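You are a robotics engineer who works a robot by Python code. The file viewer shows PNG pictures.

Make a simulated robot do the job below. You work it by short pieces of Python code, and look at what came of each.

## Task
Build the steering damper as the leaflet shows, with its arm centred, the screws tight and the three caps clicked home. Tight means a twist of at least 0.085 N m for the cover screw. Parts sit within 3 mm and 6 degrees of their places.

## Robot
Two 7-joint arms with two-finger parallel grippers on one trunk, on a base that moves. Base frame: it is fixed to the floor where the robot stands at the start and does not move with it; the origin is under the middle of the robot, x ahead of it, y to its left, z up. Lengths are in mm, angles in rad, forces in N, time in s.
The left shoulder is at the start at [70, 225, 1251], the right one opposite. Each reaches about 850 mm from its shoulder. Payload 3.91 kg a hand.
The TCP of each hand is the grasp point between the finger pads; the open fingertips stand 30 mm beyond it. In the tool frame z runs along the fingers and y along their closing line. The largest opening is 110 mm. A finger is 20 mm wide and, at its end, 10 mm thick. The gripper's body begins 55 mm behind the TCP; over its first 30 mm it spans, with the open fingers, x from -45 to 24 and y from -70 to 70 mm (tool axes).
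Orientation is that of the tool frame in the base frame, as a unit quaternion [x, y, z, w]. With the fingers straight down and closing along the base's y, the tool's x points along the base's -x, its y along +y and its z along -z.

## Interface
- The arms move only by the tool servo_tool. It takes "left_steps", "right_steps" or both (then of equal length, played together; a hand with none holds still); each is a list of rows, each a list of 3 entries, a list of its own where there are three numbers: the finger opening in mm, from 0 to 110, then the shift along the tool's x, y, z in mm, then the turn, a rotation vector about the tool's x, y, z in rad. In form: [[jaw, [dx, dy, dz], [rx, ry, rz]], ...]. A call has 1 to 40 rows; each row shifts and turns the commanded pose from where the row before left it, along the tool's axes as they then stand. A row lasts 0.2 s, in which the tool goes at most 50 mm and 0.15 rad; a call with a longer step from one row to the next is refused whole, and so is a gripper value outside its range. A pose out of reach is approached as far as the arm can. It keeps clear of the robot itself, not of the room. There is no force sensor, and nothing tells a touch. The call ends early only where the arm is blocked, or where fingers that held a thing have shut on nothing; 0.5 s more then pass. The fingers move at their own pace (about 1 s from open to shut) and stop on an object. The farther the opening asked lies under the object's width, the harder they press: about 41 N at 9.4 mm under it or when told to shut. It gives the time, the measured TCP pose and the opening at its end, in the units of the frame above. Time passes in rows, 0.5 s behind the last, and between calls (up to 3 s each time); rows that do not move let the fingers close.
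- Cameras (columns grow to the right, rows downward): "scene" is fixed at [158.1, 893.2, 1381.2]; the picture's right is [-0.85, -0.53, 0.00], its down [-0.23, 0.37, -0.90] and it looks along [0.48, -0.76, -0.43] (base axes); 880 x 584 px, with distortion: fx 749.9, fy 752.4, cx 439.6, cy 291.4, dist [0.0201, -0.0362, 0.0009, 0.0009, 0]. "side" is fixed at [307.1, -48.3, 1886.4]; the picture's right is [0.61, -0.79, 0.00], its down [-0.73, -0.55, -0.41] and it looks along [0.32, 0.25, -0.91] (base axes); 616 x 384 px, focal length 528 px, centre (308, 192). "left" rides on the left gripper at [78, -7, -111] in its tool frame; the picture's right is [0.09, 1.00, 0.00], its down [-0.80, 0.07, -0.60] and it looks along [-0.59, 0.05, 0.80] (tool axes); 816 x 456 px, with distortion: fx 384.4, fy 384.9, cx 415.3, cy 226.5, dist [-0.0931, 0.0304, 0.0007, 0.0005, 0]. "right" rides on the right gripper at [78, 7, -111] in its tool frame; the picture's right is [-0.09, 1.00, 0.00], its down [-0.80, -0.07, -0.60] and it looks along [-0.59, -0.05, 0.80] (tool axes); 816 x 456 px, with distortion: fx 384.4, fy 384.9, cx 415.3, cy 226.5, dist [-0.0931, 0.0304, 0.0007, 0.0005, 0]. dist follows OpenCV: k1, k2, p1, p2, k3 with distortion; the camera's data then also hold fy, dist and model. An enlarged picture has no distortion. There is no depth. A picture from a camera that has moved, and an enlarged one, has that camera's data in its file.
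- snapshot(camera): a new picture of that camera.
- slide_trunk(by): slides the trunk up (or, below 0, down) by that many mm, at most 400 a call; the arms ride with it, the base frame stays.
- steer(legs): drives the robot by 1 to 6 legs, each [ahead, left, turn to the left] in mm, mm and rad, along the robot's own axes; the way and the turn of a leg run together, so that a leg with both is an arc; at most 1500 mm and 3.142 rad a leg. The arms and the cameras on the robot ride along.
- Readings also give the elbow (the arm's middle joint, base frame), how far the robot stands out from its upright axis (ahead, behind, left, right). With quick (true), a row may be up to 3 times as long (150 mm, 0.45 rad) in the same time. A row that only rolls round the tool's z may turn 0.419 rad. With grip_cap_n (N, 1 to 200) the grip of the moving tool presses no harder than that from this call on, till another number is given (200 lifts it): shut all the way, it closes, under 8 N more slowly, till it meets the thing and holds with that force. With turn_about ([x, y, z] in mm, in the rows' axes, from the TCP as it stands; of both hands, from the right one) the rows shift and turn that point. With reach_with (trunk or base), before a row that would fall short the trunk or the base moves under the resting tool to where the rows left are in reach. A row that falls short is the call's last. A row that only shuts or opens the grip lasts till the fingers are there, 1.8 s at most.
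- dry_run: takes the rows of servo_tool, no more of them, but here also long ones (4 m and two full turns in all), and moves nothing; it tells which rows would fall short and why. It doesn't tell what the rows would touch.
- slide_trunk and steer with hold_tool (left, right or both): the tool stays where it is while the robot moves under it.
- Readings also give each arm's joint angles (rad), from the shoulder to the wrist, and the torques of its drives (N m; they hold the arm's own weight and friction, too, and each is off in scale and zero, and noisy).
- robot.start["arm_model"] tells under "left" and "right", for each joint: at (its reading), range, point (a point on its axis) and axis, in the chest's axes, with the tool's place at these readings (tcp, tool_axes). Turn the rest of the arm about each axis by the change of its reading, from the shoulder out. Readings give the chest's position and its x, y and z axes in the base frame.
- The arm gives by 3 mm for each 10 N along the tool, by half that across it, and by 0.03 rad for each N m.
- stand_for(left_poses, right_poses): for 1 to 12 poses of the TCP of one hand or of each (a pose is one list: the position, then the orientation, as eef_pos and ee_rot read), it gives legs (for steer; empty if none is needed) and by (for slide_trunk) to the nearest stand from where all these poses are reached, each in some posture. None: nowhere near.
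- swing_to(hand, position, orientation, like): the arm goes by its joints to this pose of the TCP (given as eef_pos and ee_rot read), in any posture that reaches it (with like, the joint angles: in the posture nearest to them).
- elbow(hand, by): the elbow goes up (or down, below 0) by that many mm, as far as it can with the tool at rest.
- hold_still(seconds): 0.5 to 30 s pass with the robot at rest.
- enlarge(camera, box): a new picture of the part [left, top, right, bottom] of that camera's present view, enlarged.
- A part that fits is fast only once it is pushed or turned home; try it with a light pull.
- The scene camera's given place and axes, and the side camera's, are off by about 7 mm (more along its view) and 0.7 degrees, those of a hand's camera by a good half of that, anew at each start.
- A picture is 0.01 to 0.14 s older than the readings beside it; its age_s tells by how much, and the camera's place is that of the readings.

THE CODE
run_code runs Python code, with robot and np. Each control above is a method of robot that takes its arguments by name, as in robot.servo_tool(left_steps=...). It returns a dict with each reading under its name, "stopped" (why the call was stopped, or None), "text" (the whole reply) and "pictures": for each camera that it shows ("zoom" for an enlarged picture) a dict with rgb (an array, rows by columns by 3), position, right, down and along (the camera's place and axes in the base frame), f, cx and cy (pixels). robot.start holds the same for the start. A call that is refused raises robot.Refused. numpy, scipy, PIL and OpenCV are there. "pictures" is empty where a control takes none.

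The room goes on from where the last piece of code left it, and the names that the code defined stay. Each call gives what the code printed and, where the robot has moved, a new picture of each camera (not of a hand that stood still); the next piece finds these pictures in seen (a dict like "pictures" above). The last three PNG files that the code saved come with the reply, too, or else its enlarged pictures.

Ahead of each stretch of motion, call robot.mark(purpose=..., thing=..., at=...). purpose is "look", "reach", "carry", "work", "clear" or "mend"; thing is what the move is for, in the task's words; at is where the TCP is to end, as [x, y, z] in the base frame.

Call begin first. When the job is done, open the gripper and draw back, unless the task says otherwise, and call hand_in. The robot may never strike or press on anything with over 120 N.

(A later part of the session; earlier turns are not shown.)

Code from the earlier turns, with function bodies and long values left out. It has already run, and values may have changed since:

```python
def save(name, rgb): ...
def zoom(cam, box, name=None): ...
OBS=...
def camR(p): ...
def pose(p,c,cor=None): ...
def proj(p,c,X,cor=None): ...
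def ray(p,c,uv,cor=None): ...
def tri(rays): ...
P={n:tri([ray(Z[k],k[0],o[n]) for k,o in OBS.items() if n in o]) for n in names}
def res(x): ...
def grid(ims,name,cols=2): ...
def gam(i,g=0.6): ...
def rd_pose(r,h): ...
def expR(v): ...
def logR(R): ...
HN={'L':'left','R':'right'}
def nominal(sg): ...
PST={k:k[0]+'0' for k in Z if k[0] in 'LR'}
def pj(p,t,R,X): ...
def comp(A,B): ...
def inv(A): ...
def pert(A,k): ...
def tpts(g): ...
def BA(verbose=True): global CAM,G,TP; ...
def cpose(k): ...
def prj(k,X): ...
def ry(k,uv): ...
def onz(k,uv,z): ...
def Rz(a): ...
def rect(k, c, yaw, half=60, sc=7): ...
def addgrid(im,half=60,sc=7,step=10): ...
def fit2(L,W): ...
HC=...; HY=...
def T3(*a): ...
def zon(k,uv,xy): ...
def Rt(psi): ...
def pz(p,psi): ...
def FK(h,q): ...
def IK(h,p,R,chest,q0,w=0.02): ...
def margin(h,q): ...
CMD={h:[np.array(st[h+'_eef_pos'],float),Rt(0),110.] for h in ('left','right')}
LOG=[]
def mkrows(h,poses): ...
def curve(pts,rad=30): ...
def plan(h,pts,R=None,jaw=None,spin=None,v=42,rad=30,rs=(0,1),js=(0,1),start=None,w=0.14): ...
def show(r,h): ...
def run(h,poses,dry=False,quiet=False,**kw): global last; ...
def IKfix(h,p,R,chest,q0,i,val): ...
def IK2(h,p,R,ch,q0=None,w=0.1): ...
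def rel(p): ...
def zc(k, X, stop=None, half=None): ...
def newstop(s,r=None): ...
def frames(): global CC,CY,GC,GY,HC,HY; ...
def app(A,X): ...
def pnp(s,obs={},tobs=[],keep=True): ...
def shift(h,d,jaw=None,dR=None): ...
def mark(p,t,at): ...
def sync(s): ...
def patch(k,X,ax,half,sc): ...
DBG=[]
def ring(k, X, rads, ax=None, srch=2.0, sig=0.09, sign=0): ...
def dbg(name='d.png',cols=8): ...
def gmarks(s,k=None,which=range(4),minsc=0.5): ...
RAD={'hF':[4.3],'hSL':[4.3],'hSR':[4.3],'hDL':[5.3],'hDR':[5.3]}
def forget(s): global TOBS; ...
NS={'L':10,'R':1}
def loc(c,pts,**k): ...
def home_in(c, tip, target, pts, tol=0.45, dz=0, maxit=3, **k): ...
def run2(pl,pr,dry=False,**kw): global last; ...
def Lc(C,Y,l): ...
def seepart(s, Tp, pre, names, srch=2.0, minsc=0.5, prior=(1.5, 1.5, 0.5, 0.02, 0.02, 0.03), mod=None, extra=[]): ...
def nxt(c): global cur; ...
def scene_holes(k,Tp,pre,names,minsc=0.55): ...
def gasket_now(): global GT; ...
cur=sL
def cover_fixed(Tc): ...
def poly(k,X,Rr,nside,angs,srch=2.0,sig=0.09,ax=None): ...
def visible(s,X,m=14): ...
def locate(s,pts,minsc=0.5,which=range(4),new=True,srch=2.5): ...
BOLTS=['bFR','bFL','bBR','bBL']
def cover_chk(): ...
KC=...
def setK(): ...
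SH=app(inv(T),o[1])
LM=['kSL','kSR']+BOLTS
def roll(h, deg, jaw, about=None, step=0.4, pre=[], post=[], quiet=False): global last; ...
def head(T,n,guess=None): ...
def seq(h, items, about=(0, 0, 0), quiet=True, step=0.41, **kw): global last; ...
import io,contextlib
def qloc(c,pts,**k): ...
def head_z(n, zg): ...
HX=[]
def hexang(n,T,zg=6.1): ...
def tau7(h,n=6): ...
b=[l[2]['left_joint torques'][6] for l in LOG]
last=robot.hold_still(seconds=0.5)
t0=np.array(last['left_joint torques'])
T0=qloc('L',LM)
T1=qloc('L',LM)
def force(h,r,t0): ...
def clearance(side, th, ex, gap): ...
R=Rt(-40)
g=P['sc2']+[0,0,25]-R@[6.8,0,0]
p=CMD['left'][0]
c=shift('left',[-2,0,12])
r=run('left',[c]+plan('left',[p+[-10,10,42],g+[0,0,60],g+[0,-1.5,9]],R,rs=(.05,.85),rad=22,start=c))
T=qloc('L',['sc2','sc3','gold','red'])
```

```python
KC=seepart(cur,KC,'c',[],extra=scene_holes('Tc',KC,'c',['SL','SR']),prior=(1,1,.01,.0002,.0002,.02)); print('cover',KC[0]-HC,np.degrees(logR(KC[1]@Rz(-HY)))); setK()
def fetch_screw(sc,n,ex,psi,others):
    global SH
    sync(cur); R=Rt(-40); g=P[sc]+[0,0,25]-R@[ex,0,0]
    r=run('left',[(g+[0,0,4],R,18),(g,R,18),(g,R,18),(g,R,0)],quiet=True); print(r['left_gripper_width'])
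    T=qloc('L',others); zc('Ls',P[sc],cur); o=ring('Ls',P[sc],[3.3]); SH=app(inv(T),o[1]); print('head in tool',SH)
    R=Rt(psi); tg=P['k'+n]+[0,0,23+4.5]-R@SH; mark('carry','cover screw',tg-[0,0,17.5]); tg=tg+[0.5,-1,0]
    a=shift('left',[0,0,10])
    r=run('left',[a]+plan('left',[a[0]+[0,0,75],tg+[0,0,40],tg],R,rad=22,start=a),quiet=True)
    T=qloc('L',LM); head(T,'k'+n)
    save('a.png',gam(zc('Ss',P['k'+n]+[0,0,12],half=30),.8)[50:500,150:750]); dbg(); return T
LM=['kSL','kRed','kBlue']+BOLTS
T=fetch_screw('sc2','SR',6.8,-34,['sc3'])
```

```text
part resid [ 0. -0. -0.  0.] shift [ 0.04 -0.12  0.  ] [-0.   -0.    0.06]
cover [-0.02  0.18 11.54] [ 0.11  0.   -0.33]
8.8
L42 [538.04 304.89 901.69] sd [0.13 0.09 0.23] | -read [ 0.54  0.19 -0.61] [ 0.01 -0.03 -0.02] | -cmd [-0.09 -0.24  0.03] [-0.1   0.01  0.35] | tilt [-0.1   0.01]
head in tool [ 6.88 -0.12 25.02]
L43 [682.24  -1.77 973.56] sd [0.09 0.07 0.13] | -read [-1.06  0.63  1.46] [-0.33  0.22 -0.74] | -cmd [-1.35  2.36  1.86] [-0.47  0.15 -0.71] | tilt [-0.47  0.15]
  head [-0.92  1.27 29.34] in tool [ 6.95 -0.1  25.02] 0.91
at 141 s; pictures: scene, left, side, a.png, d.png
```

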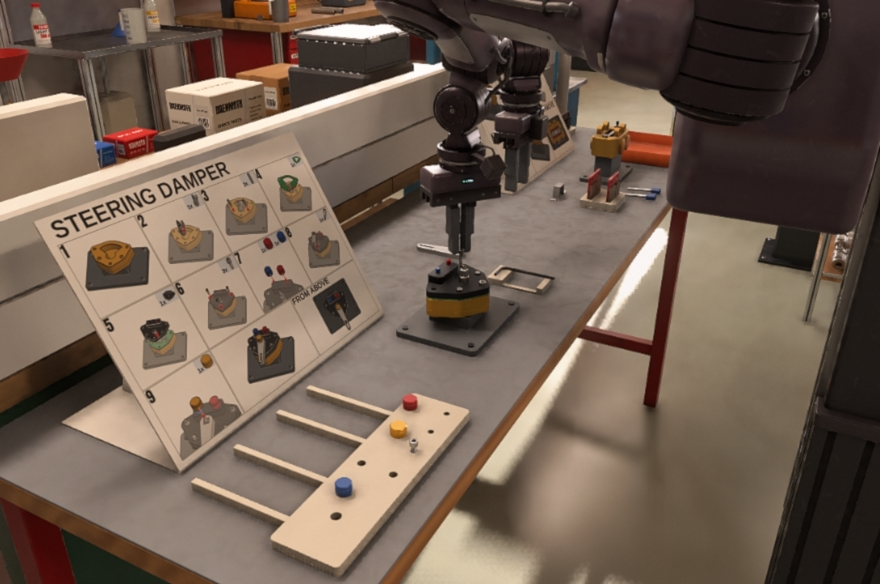

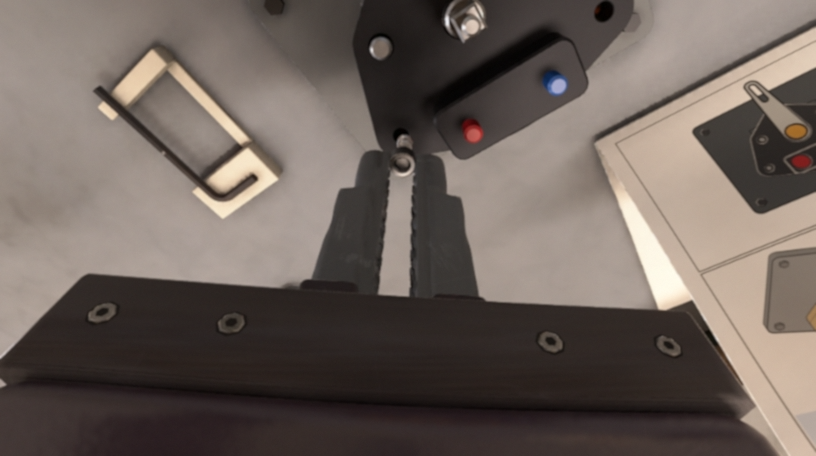

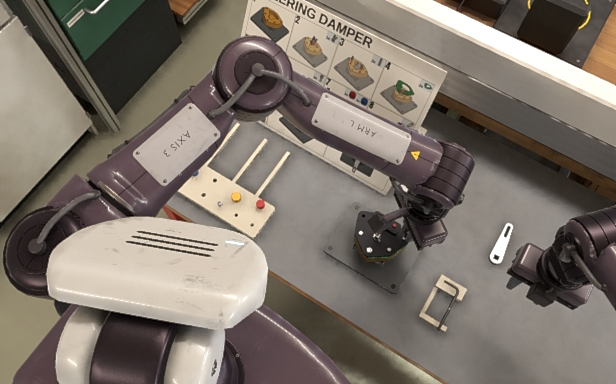

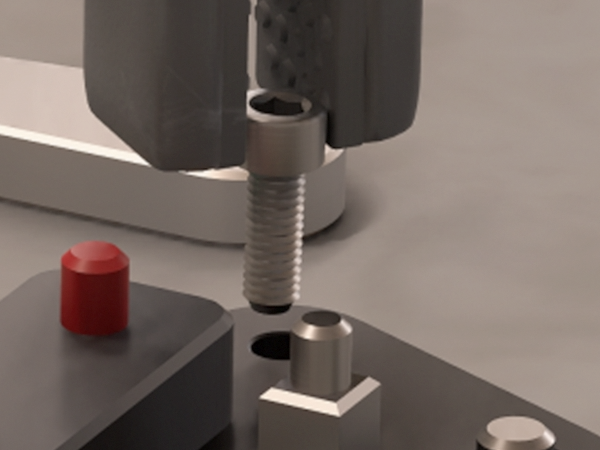

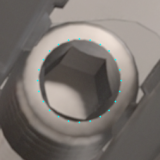

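```python
forget(cur); zc('Sc',HC+[0,0,15],half=42)
for n in ('kRed','kBlue'):
    a=ring('Sc',P[n],[2.3,2.4,2.5],sig=.15,srch=1.2); b=ring('Tc',P[n],[2.3,2.4,2.5],sig=.15,srch=1.2); X,e=T3('Sc',a[0],'Tc',b[0]); print(n,X-P[n],e,a[2:],b[2:])
for n,c,rr in (('dDL',P['dDL'],3.0),('dDR',P['dDR'],3.0),('sF',P['hF']+[0,0,17.6],3.3),('vt',P['vt'],2.0)):
    a=ring('Sc',c,[rr],sig=.15,srch=1.5); b=ring('Tc',c,[rr],sig=.15,srch=1.5); X,e=T3('Sc',a[0],'Tc',b[0]); print(n,X-c,e,a[2:],b[2:]); P['n'+n]=X; RAD['n'+n]=[rr]
T=loc('L',LM); dbg(cols=10)
```

```text
kRed [ 0.29  0.11 -0.02] [0.03 0.03] (2.5, np.float64(0.5278010694174522)) (2.5, np.float64(0.8613414878003233))
kBlue [ 0.45 -0.05 -0.  ] [0. 0.] (2.5, np.float64(0.8328630431569324)) (2.5, np.float64(0.859616373907621))
dDL [ 0.32 -0.39  0.  ] [0.02 0.02] (3.0, np.float64(0.6158335798848984)) (3.0, np.float64(0.6042241132097876))
dDR [ 0.06 -0.13 -0.02] [0.05 0.05] (3.0, np.float64(0.7668613183729678)) (3.0, np.float64(0.6461537228484453))
sF [-0.11  0.28 -0.1 ] [0.05 0.05] (3.3, np.float64(0.5755922434772698)) (3.3, np.float64(0.5358232807017382))
vt [-0.92  0.01  0.03] [0.04 0.04] (2.0, np.float64(0.8008974981483991)) (2.0, np.float64(0.682933225664897))
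 kRed:0.99 kBlue:0.99 bBR:0.59 bBL:0.69 resid [  3.    4.1  -1.5  -1.4 -14.7   3.7   8.4  -2.    3.   -5.1   2.   -4.5  -0.   -3.4  -0.9  -2.8]
L44 [682.27  -1.77 973.52] sd [0.09 0.07 0.13] | -read [-1.03  0.63  1.42] [-0.33  0.2  -0.73] | -cmd [-1.32  2.36  1.82] [-0.47  0.12 -0.7 ] | tilt [-0.47  0.12]
at 141 s; pictures: d.png
```

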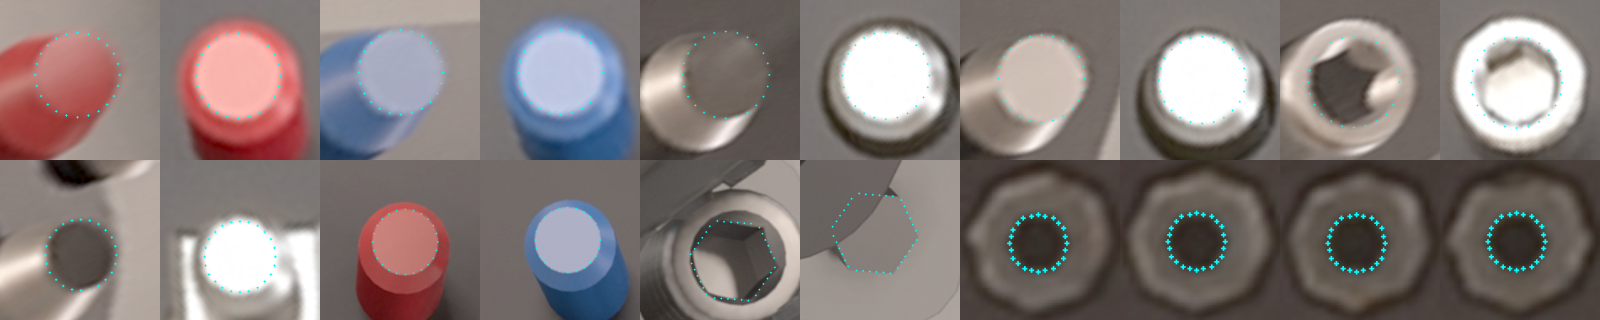

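```python
forget(cur); P['kRed']=P['kRed']+[0.29,0.11,0]; P['kBlue']=P['kBlue']+[0.45,-0.05,0]; RAD['kRed']=RAD['kBlue']=[2.5]
LM=['kSL','kRed','kBlue','ndDR','nsF']+BOLTS
def qloc(c,pts,**k):
    f=io.StringIO(); k.setdefault('minsc',0.66)
    with contextlib.redirect_stdout(f): T=loc(c,pts,**k)
    s_=f.getvalue().strip(); DBG.clear()
    ks=[kk for kk in OBS if PST.get(kk)==cur]; mx=max([np.abs(prj(kk,P[n])-uv).max() for kk in ks for n,uv in OBS[kk].items()]+[0])
    if mx>4 or len(ks)<2: print(s_)
    else: print(cur,len(ks),'marks, max res %.1f'%mx,'-cmd',T[0]-CMD[HN[c]][0],'tilt',np.degrees(np.cross([0,0,-1],T[1][:,2]))[:2])
    return T
def home_in(c,tip,target,pts,tol=0.45,dz=0,maxit=3,**k):
    h=HN[c]; T=TP[f'{c}{NS[c]}']
    for it in range(maxit):
        e=np.asarray(target)-app(T,tip)
        if it: e[2]=-dz
        run(h,[shift(h,e)],quiet=True); T=qloc(c,pts,**k); e=np.asarray(target)-app(T,tip); print('  left over',e)
        if np.hypot(*e[:2])<tol: break
    return T,e
def insert_screw(n):
    T=qloc('L',LM); X=head(T,'k'+n); sync(cur); tip=app(inv(T),X)+[0,0,23]
    T,e=home_in('L',tip,P['k'+n]+[0,0,2.0],LM,tol=0.8)
    if np.hypot(*e[:2])<0.8:
        sync(cur); p,R,j=CMD['left']; gap=app(T,SH)[2]-6-P['k'+n][2]; D=gap-3.0; e2=(P['h'+n]-P['k'+n])*0.6
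        r=run('left',[(p+[e[0]+f*e2[0],e[1]+f*e2[1],-d],R,0) for f,d in ((0,1.5),(0,4),(0,7),(.5,10),(1,D-4),(1,D-2),(1,D))])
        T=qloc('L',LM); head(T,'k'+n)
    save('a.png',gam(zc('Ss',P['k'+n]+[0,0,12],half=30),.8)[50:500,150:750]); DBG.clear(); return T
T=insert_screw('SR')
```

```text
L45 3 marks, max res 0.5 -cmd [-0.05  2.19  0.65] tilt [-0.09 -0.18]
  head [ 0.48  1.2  28.13] in tool [ 6.95 -0.1  25.02] 0.91
L46 2 marks, max res 0.3 -cmd [ 0.05 -0.39  0.28] tilt [-0.01 -0.11]
  left over [ 0.01  0.32 -0.29]
left t 143.3 stopped None pos [683.   -3.6 955.1] -cmd [-0.24 -0.43  1.89] rot-cmd [-0.1   0.14 -0.01] jaw 8.7 
  q [1.672, -0.141, -2.012, 1.302, -1.15, 0.209, 2.361] tau [17.76, 1.45, 5.81, -0.69, 0.63, -0.39, 0.02]
L47 3 marks, max res 0.4 -cmd [0.19 0.07 1.29] tilt [-0.05 -0.  ]
  head [ 0.08  0.26 10.3 ] in tool [ 7.23 -0.05 25.02] 0.88
at 143 s; pictures: scene, left, side, a.png
```

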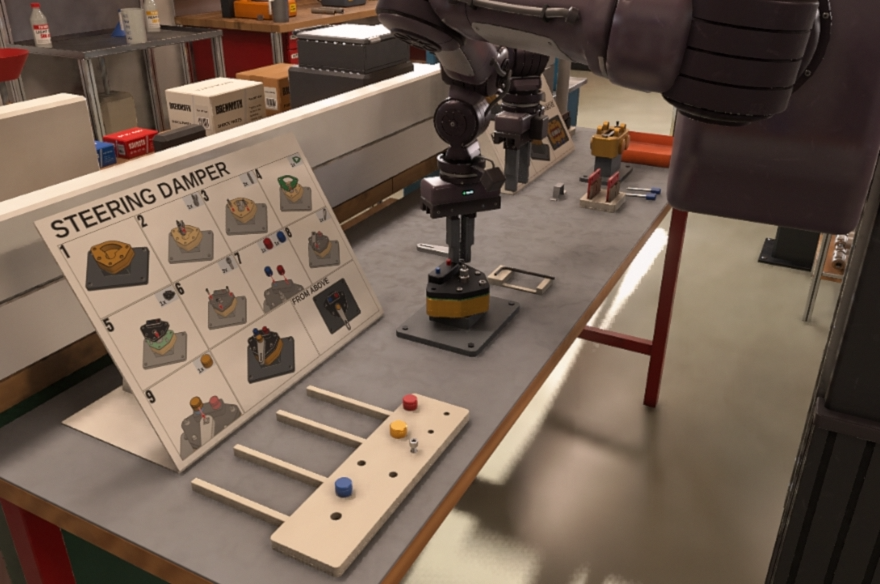

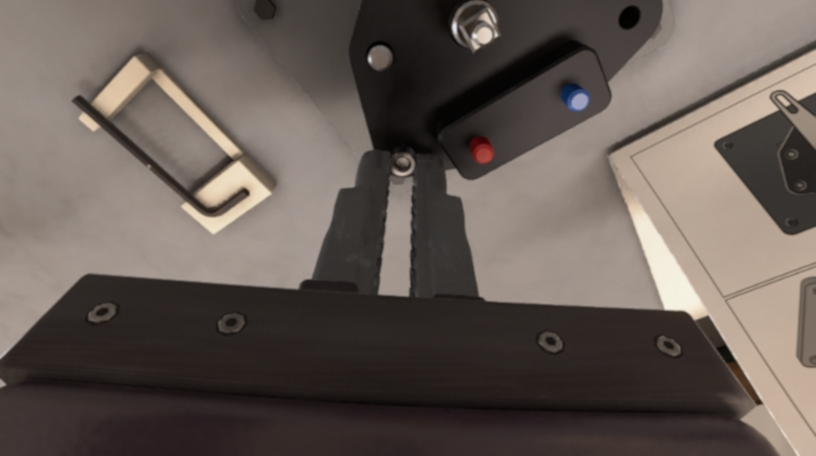

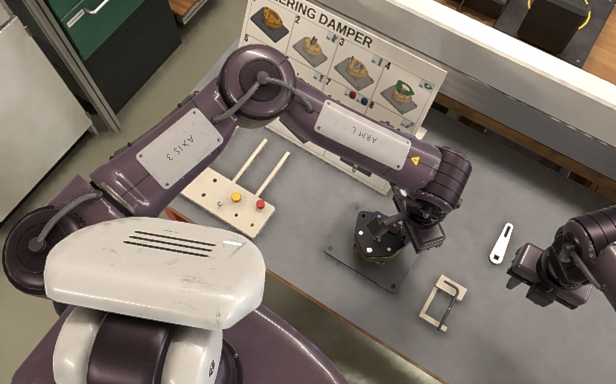

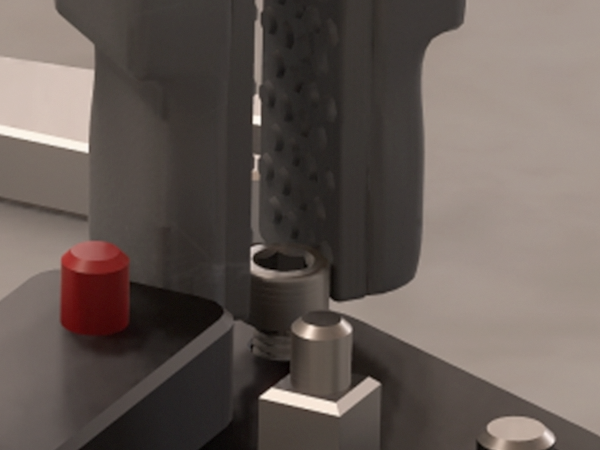

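```python
mark('work','cover screw',CMD['left'][0])
AB=[7.0,0,0]
r=seq('left',[('r',117)],about=AB,quiet=False)
T=qloc('L',LM); head(T,'kSR')
r=seq('left',[('s',np.array([0,0,0.9])),('j',13)],about=AB,quiet=False)
T=qloc('L',LM); head(T,'kSR')
save('a.png',gam(zc('Ls2',P['kSR']+[0,5,8],cur,half=100)))
```

```text
Traceback (most recent call last):
  File "code71", line 4, in <module>
    r=seq('left',[('r',117)],about=AB,quiet=False)
  File "code62", line 12, in seq
    r=robot.servo_tool(**{h+'_steps':rows},**kw); last=r; CMD[h]=[p,R,j]
Refused: row 1 steps farther than a row can; nothing moved
at 143 s; pictures: scene, side
```

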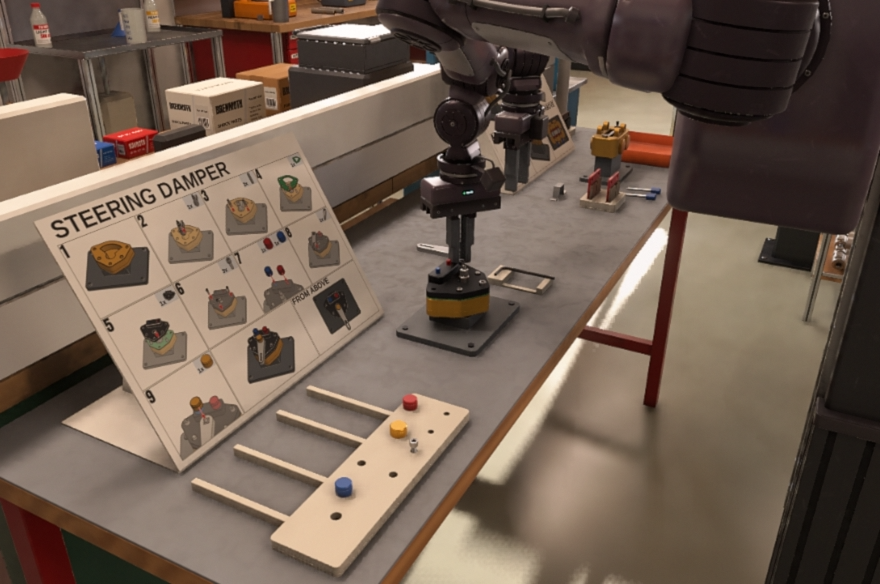

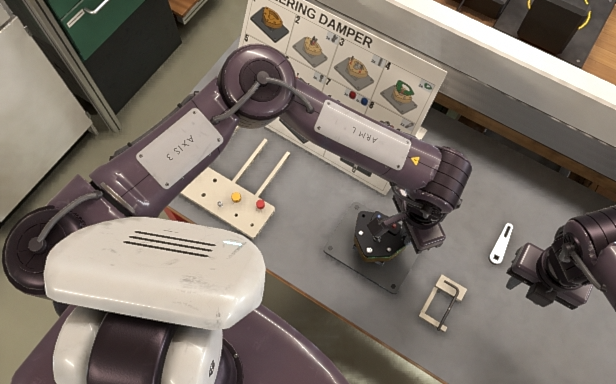

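```python
r=seq('left',[('r',117)],about=AB,quiet=False,step=0.148)
T=qloc('L',LM); head(T,'kSR')
r=seq('left',[('s',np.array([0,0,0.9])),('j',13)],about=AB,quiet=False)
T=qloc('L',LM); head(T,'kSR')
save('a.png',gam(zc('Ls2',P['kSR']+[0,5,8],cur,half=100)))
```

```text
left t 146.5 stopped None pos [671.9  -3.8 953.9] -cmd [ 0.59 -1.15  0.71] rot-cmd [ 0.18 -0.09  0.4 ] jaw 8.7 
  q [1.791, -0.183, -2.149, 1.398, -0.993, 0.305, 0.469] tau [17.68, 1.48, 5.64, -1.6, 0.83, -0.24, -0.02]
L48 5 marks, max res 1.5 -cmd [ 0.04 -0.21  1.05] tilt [ 0.08 -0.14]
  head [ 0.37  0.13 10.06] in tool [ 7.23 -0.03 25.02] 0.59
left t 147.4 stopped None pos [670.5  -4.3 954.2] -cmd [-0.81 -1.65  0.11] rot-cmd [-0.02 -0.25  0.15] jaw 12.7 
  q [1.791, -0.18, -2.149, 1.403, -0.988, 0.302, 0.469] tau [19.67, 2.37, 5.81, -1.39, 0.02, -0.07, 0.01]
L49 6 marks, max res 1.2 -cmd [ 0.24 -1.51 -0.56] tilt [-0.11 -0.23]
  head [0.02 0.02 9.35] in tool [ 7.34 -1.46 25.02] 0.55
at 147 s; pictures: scene, left, side, a.png
```

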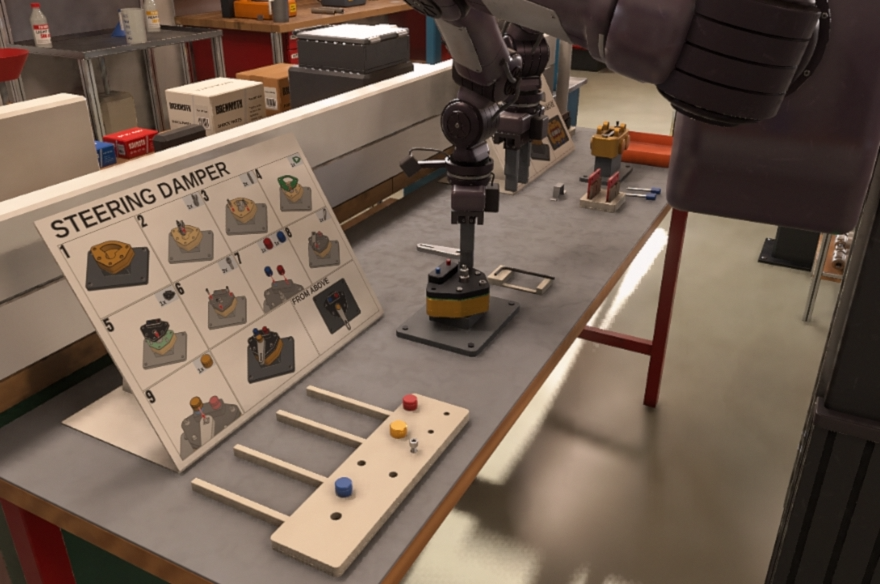

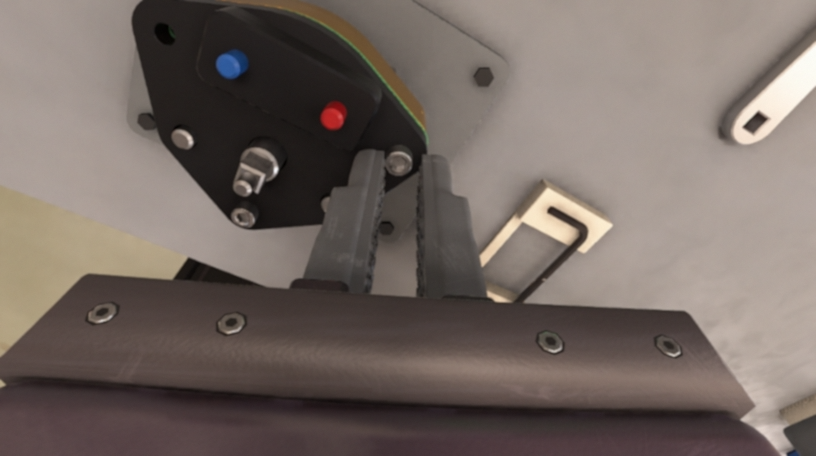

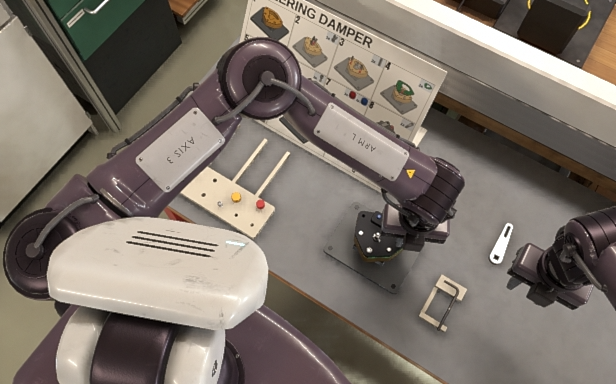

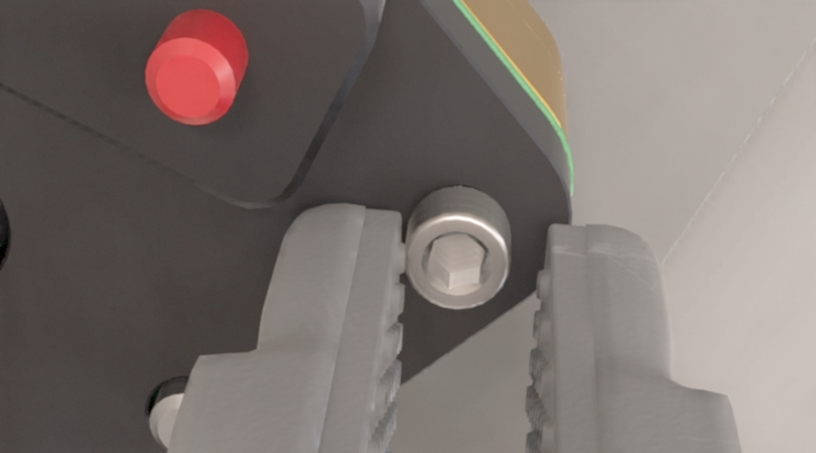

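```python
for gap in (13,14.5,16):
    ok=[t for t in range(-100,101) if clearance(-1,t,7,gap)>0.9]; print(gap,min(ok),max(ok),len(ok))
HX.clear(); print(hexang('SR',T,10))
r=seq('left',[('s',np.array([-0.1,1.1,0.5])),('r',-112)],about=AB,step=0.148)
hz=9.95; turned=117
def stroke(n,ex,deg,gap=14.5):
    global hz,turned
    T=qloc('L',LM); X=head_z(n,hz); X[:2]=P['h'+n][:2]*0.5+X[:2]*0.5; e=X-app(T,[ex,0,25.2]); print('  corr',e,'turned',turned,'hz %.2f'%hz)
    assert np.abs(e).max()<2.5
    r=seq('left',([('s',e*0.8)] if np.abs(e).max()>0.35 else [])+[('j',0),('r',deg),('j',gap),('r',-deg)],about=[ex,0,0],step=0.148); hz-=deg/360; turned+=deg
for i in range(3): stroke('SR',7,110)
T=qloc('L',LM); X=head_z('SR',hz); DBG[:]=HX; dbg()
```

```text
13 -68 53 122
14.5 -67 49 117
16 -66 46 113
(np.int64(20), np.float64(0.44))
L50 3 marks, max res 0.7 -cmd [ 0.22 -1.92 -0.83] tilt [ 0.15 -0.07]
  head top 9.34 side 0.08 score 0.88 hex 14 (0.52)
  corr [-0.06  0.77  0.54] turned 117 hz 9.95
L51 3 marks, max res 0.8 -cmd [ 0.34 -1.02 -0.33] tilt [0.15 0.25]
  head top 8.95 side 0.04 score 0.88 hex 26 (0.52)
  corr [ 0.03 -0.7  -0.73] turned 227 hz 9.64
L52 3 marks, max res 0.8 -cmd [ 0.57 -0.88 -0.09] tilt [ 0.09 -0.11]
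  head top 8.65 side 0.04 score 0.89 hex 36 (0.54)
  corr [-0.41 -0.29 -0.65] turned 337 hz 9.34
L53 3 marks, max res 0.9 -cmd [ 0.82 -0.68 -0.83] tilt [-0.02 -0.02]
  head top 8.19 side -0.02 score 0.87 hex 44 (0.55)
at 171 s; pictures: scene, left, side, d.png
```

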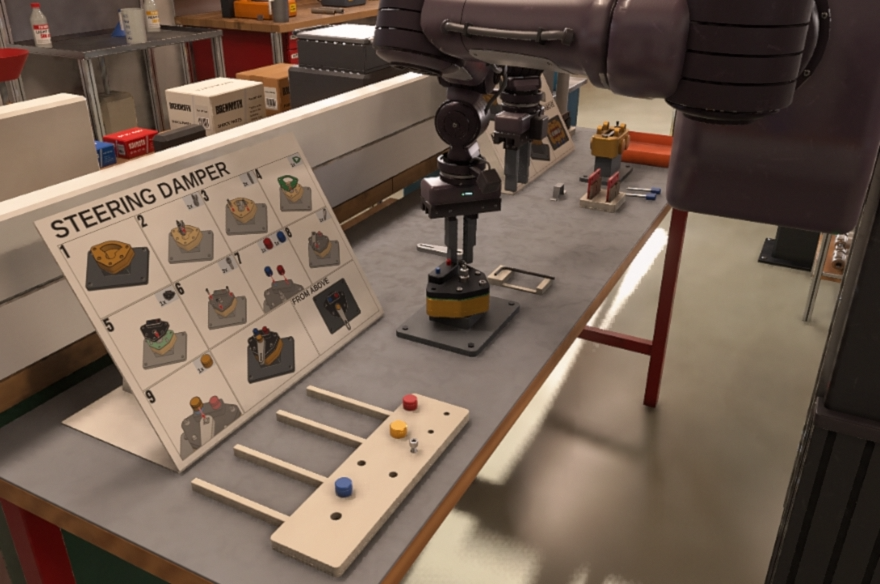

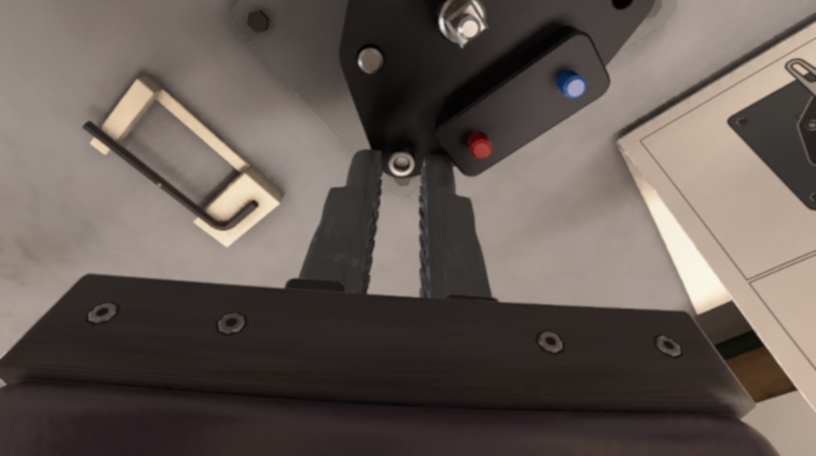

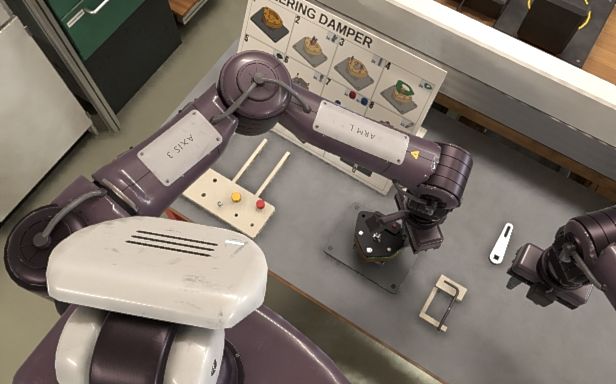

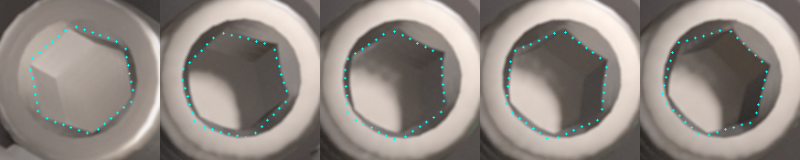

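```python
HX.clear()
for i in range(9): stroke('SR',7,110)
T=qloc('L',LM); X=head_z('SR',hz); print(turned,hz); DBG[:]=HX; dbg(cols=10)
```

```text
L54 3 marks, max res 0.9 -cmd [ 0.83 -0.68 -0.83] tilt [-0.02 -0.02]
  head top 8.19 side -0.02 score 0.87 hex 44 (0.55)
  corr [-0.34 -0.2   0.31] turned 447 hz 9.03
L55 3 marks, max res 1.4 -cmd [ 0.77 -0.67 -0.9 ] tilt [-0.07  0.18]
  head top 7.83 side 0.09 score 0.87 hex 52 (0.52)
  corr [-0.17 -0.13  0.05] turned 557 hz 8.73
L56 3 marks, max res 0.7 -cmd [ 0.09 -1.37 -0.04] tilt [-0.01  0.11]
  head top 7.73 side 0.05 score 0.88 hex 2 (0.53)
  corr [ 0.5   0.48 -1.11] turned 667 hz 8.42
L57 3 marks, max res 0.7 -cmd [ 0.25 -0.36 -1.06] tilt [-0.    0.12]
  head top 7.43 side 0.04 score 0.89 hex 12 (0.53)
  corr [-0.05 -0.91  0.49] turned 777 hz 8.12
L58 4 marks, max res 0.7 -cmd [ 1.13 -1.53 -0.32] tilt [ 0.08 -0.02]
  head top 7.10 side 0.04 score 0.88 hex 24 (0.52)
  corr [-0.96  0.94 -0.94] turned 887 hz 7.81
L59 3 marks, max res 0.7 -cmd [ 0.22 -1.42 -0.58] tilt [0.01 0.17]
  head top 6.84 side 0.12 score 0.87 hex 34 (0.49)
  corr [ 0.84  0.14 -0.25] turned 997 hz 7.51
L60 3 marks, max res 1.2 -cmd [ 0.43 -0.32 -0.72] tilt [0.03 0.05]
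  head top 6.45 side 0.08 score 0.88 hex 44 (0.55)
  corr [-0.12 -1.08 -0.2 ] turned 1107 hz 7.20
L61 3 marks, max res 0.6 -cmd [ 0.62 -1.11 -0.45] tilt [0.14 0.08]
  head top 6.19 side 0.05 score 0.88 hex 52 (0.51)
  corr [-0.2   0.5  -0.63] turned 1217 hz 6.89
L62 3 marks, max res 0.4 -cmd [ 0.29 -1.7  -0.11] tilt [0.14 0.07]
  head top 5.89 side 0.05 score 0.87 hex 6 (0.49)
  corr [ 0.29  0.7  -0.77] turned 1327 hz 6.59
L63 3 marks, max res 0.9 -cmd [-0.06 -1.39 -0.37] tilt [-0.02  0.01]
  head top 5.67 side 0.07 score 0.89 hex 14 (0.53)
1437 6.283333333333335
at 234 s; pictures: scene, side, d.png
```

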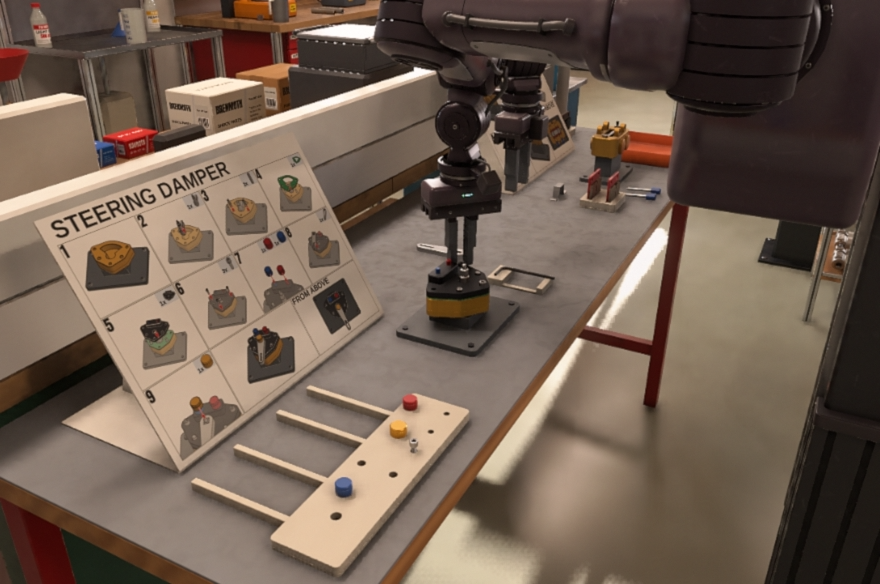

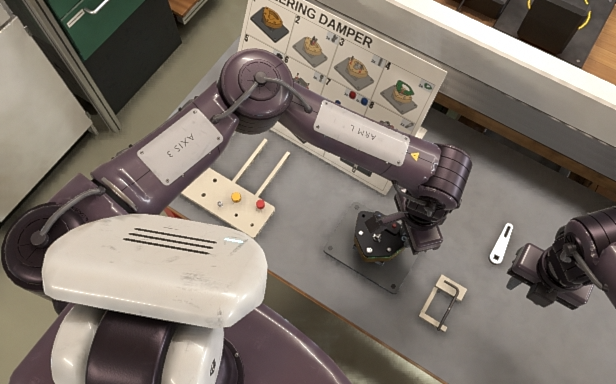

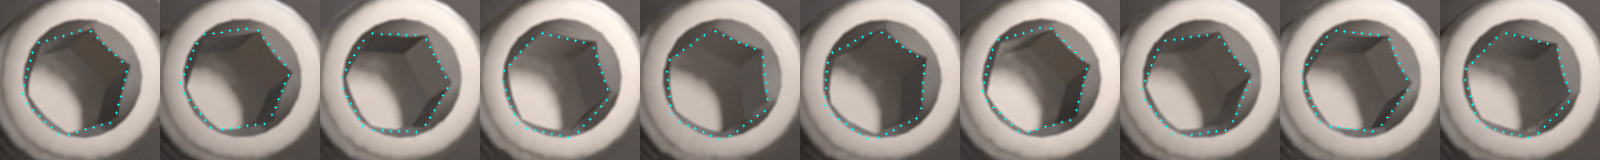

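```python
def tighten(n,ex,X,steps=3,deg=36):
    HX.clear(); T=TP[cur]; X=X.copy(); X[:2]=P['h'+n][:2]*0.5+X[:2]*0.5; X[2]=P['k'+n][2]+6.1; e=X-app(T,[ex,0,25.0]); print(e)
    for i in range(steps):
        r=seq('left',([('s',e*0.9),('j',0)] if i==0 else [])+[('r',deg)],about=[ex,0,0],step=0.148)
        T=qloc('L',LM); print(deg*(i+1),r['left_joint torques'][4:],r['left_gripper_width'],hexang(n,T)); head(T,'k'+n,[ex,0,25]); DBG.clear()
    DBG[:]=HX; dbg(); return T
T=tighten('SR',6.5,X)
```

```text
[ 0.02  0.2  -0.56]
L64 2 marks, max res 0.2 -cmd [ 0.02 -1.62 -0.59] tilt [ 0.06 -0.05]
36 [-0.36, -0.12, -0.09] 8.2 (np.int64(56), np.float64(0.46))
  head [0.19 0.18 5.94] in tool [ 6.77 -0.03 25.  ] 0.64
L65 3 marks, max res 0.8 -cmd [-0.06 -1.01 -0.33] tilt [-0.13 -0.18]
72 [-0.14, -0.35, 0.06] 8.5 (np.int64(52), np.float64(0.37))
  head [0.16 0.22 6.18] in tool [ 6.21 -0.05 25.  ] 0.58
L66 5 marks, max res 1.2 -cmd [ 0.41 -1.25 -0.2 ] tilt [ 0.05 -0.1 ]
108 [0.09, -0.26, -0.1] 8.4 (np.int64(48), np.float64(0.46))
  head [0.32 0.14 6.32] in tool [ 6.06 -0.05 25.  ] 0.67
at 239 s; pictures: scene, left, side, d.png
```

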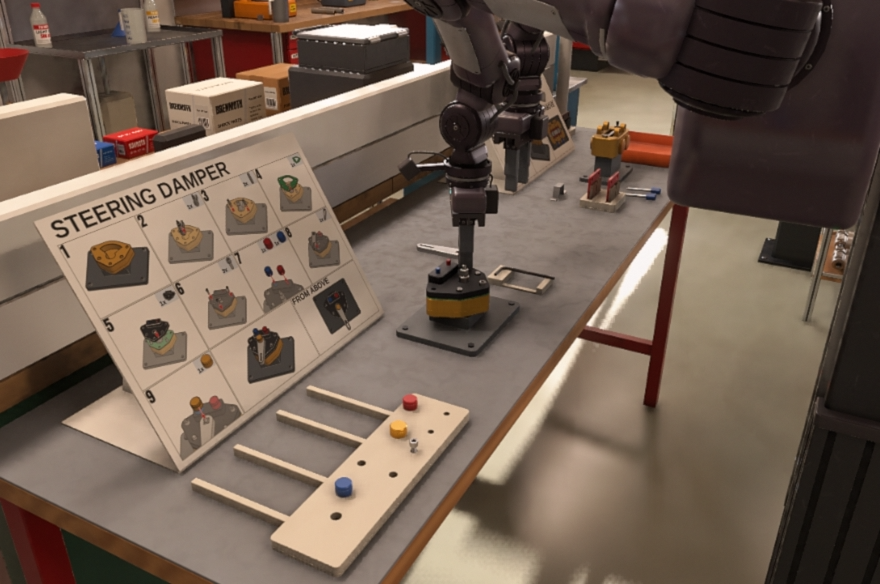

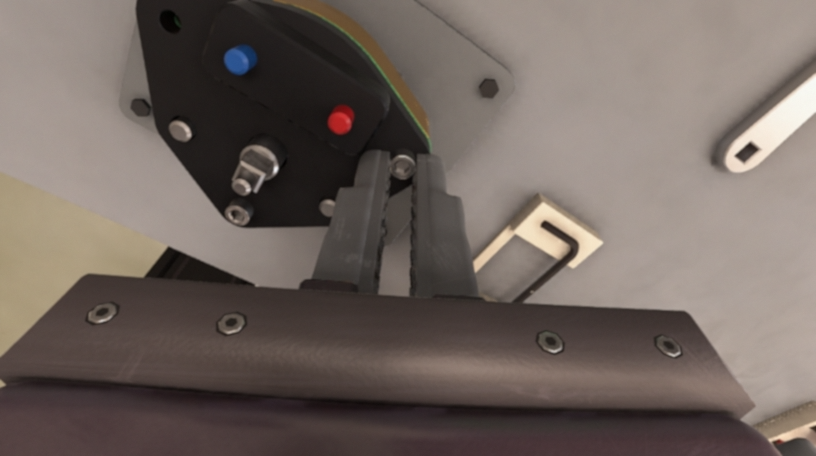

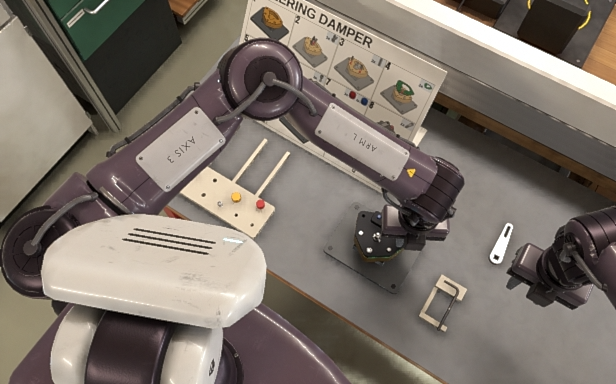

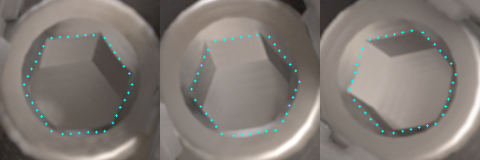

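```python
mark('clear','cover screw',CMD['left'][0]+[0,0,55])
r=seq('left',[('j',14.5)]); CMD['left'][0]=CMD['left'][0]+[0.3,-1.3,-0.3]
R=Rt(-40); g=P['sc3']+[0,0,25]-R@[-6.8,0,0]; mark('reach','cover screw',g); p=CMD['left'][0]; c=shift('left',[0,0,14])
r=run('left',[c]+plan('left',[p+[0,0,52],g+[0,0,60],g+[-1.5,-0.5,10]],R,jaw=18,js=(.3,1),rs=(.08,.88),rad=22,start=c),quiet=True)
T=qloc('L',['sc3','gold','blue','red'],srch=3); e=app(inv(T),P['sc3']); print(e)
zc('Tc',HC+[0,0,15],half=45)
LM=['kRed','kBlue','ndDL','nsF']+BOLTS
if abs(e[1])<3 and abs(e[0]+6.8)<3: T=fetch_screw('sc3','SL',-6.8,-22,['gold','blue','red','sc3'])
```

```text
L67 2 marks, max res 0.9 -cmd [ 0.47 -0.74 -2.57] tilt [0.03 0.24]
[-6.93  1.64 32.4 ]
8.8
L68 2 marks, max res 2.5 -cmd [ 0.1  -0.14 -0.16] tilt [-0.09 -0.09]
head in tool [-6.63 -0.1  24.86]
L69 5 marks, max res 1.3 -cmd [-2.95 -0.3   2.25] tilt [-0.43 -0.29]
  head [-2.35 -1.54 29.8 ] in tool [-6.63 -0.1  24.86] 0.84
at 249 s; pictures: scene, left, side, a.png, d.png
```

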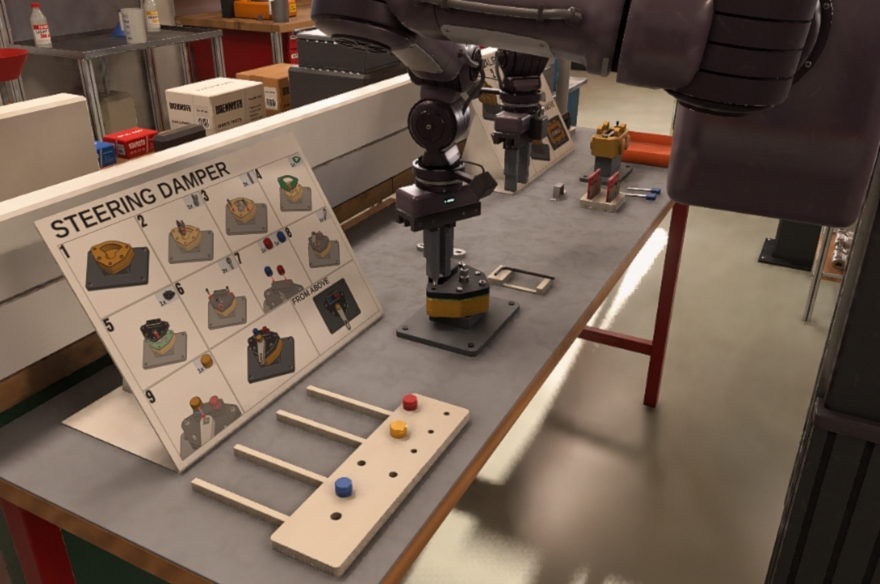

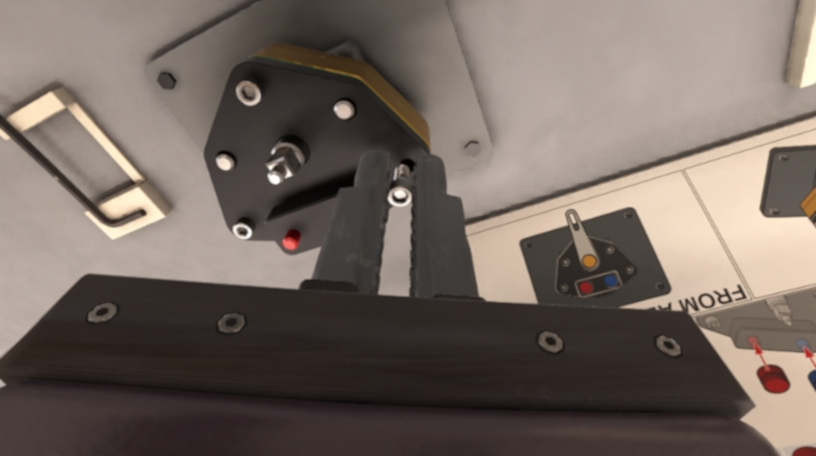

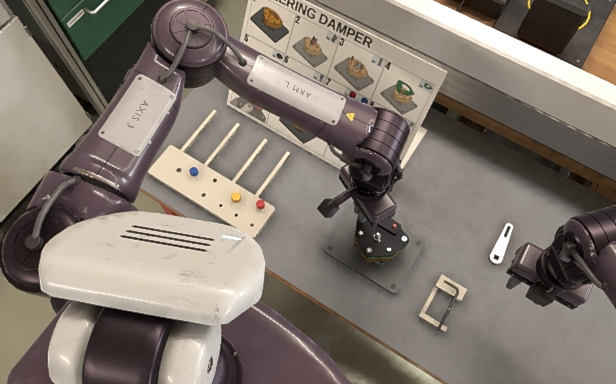

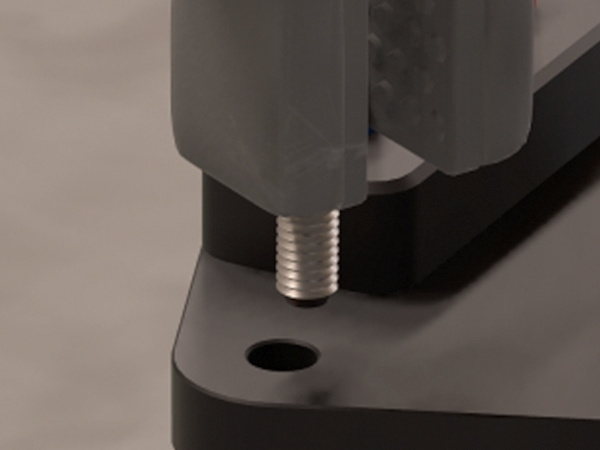

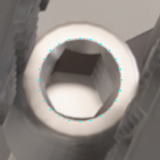

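```python
a=ring('Ss',P['kSL'],[3.8],sig=.15,srch=1.2); b=ring('Tc',P['kSL'],[3.8],sig=.15,srch=1.2); X,e=T3('Ss',a[0],'Tc',b[0]); print('hole',X-P['kSL'],X-P['hSL'],e)
if np.abs(X-P['kSL']).max()<0.6: P['kSL'][:2]=X[:2]
P['nsR']=ring('Tc',P['hSR']+[0,0,17.5],[3.3],sig=.15,srch=1.2)[1]; RAD['nsR']=[3.3]; print(P['nsR']-P['hSR'])
T=insert_screw('SL')
```

```text
hole [ 0.07  0.01 -0.03] [ 0.3   0.11 11.48] [0.01 0.01]
[-0.25  0.15 17.5 ]
L70 5 marks, max res 1.4 -cmd [-2.96 -0.28  2.26] tilt [-0.44 -0.29]
  head [-2.43 -1.53 29.81] in tool [-6.63 -0.1  24.86] 0.84
L71 5 marks, max res 1.0 -cmd [-0.18 -0.47  0.5 ] tilt [-0.37 -0.24]
  left over [ 0.22  0.41 -0.5 ]
left t 251.8 stopped None pos [663.9  93.5 955.4] -cmd [-0.27  0.25  2.41] rot-cmd [-0.03 -0.03  0.03] jaw 8.7 
  q [1.642, 0.202, -1.97, 1.618, -1.173, 0.045, 2.508] tau [17.73, 0.6, 6.12, -0.12, 0.29, -0.17, 0.02]
L72 5 marks, max res 1.2 -cmd [-0.48  0.18  1.91] tilt [-0.41 -0.26]
  head [-1.    0.35 10.91] in tool [-6.36 -0.11 24.85] 0.83
at 252 s; pictures: scene, left, side, a.png
```

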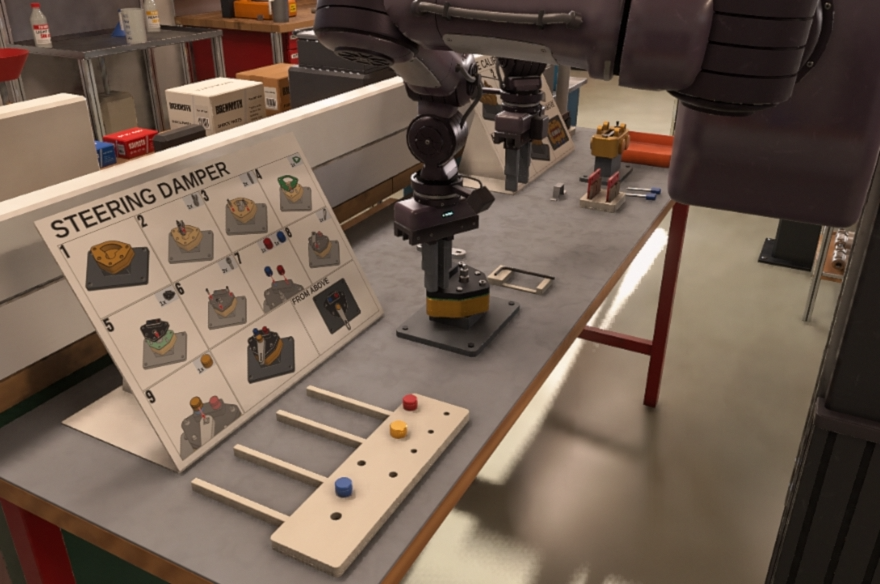

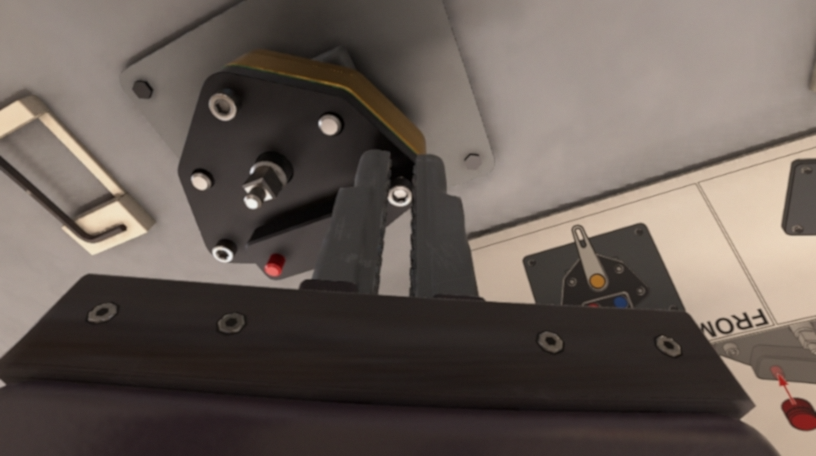

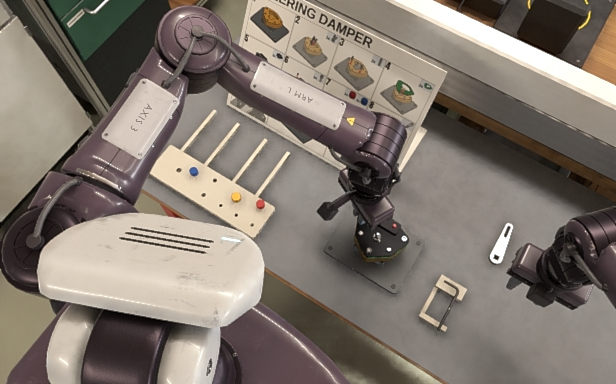

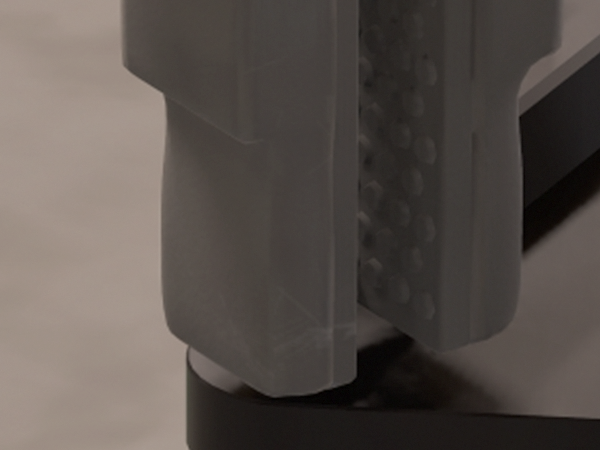

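```python
mark('work','cover screw',CMD['left'][0]); HX.clear(); LM=['kRed','kBlue','ndDL','nsF','bFR','bBL','bFL']
X=head_z('SL',10.3)
AB=[-6.8,0,0]
r=seq('left',[('r',110),('s',np.array([0,0,1.3])),('j',14.5),('r',-110)],about=AB,step=0.148,quiet=False)
hz=9.95; turned=110
for i in range(2): stroke('SL',-7,110)
T=qloc('L',LM); X=head_z('SL',hz); DBG[:]=HX; dbg()
```

```text
head top 9.57 side 0.19 score 0.86 hex 26 (0.46)
left t 258.0 stopped None pos [665.3  93.2 953.5] -cmd [ 1.13 -0.05 -0.79] rot-cmd [ 0.44 -0.01  0.26] jaw 14.5 
  q [1.618, 0.213, -1.925, 1.614, -1.222, 0.021, 2.501] tau [19.1, 0.41, 6.89, 0.66, -0.01, 0.0, 0.02]
L73 5 marks, max res 0.7 -cmd [0.47 0.53 0.08] tilt [-0.01 -0.3 ]
  head top 9.32 side 0.16 score 0.85 hex 34 (0.55)
  corr [-1.06 -0.71 -0.08] turned 110 hz 9.95
L74 5 marks, max res 1.2 -cmd [ 0.72  0.49 -0.35] tilt [-0.22 -0.1 ]
  head top 8.99 side 0.21 score 0.85 hex 48 (0.53)
  corr [-0.38  0.    0.13] turned 220 hz 9.64
L75 5 marks, max res 1.2 -cmd [-0.67  1.01 -0.11] tilt [-0.16 -0.22]
  head top 8.72 side 0.17 score 0.80 hex 58 (0.54)
at 272 s; pictures: scene, left, side, d.png
```

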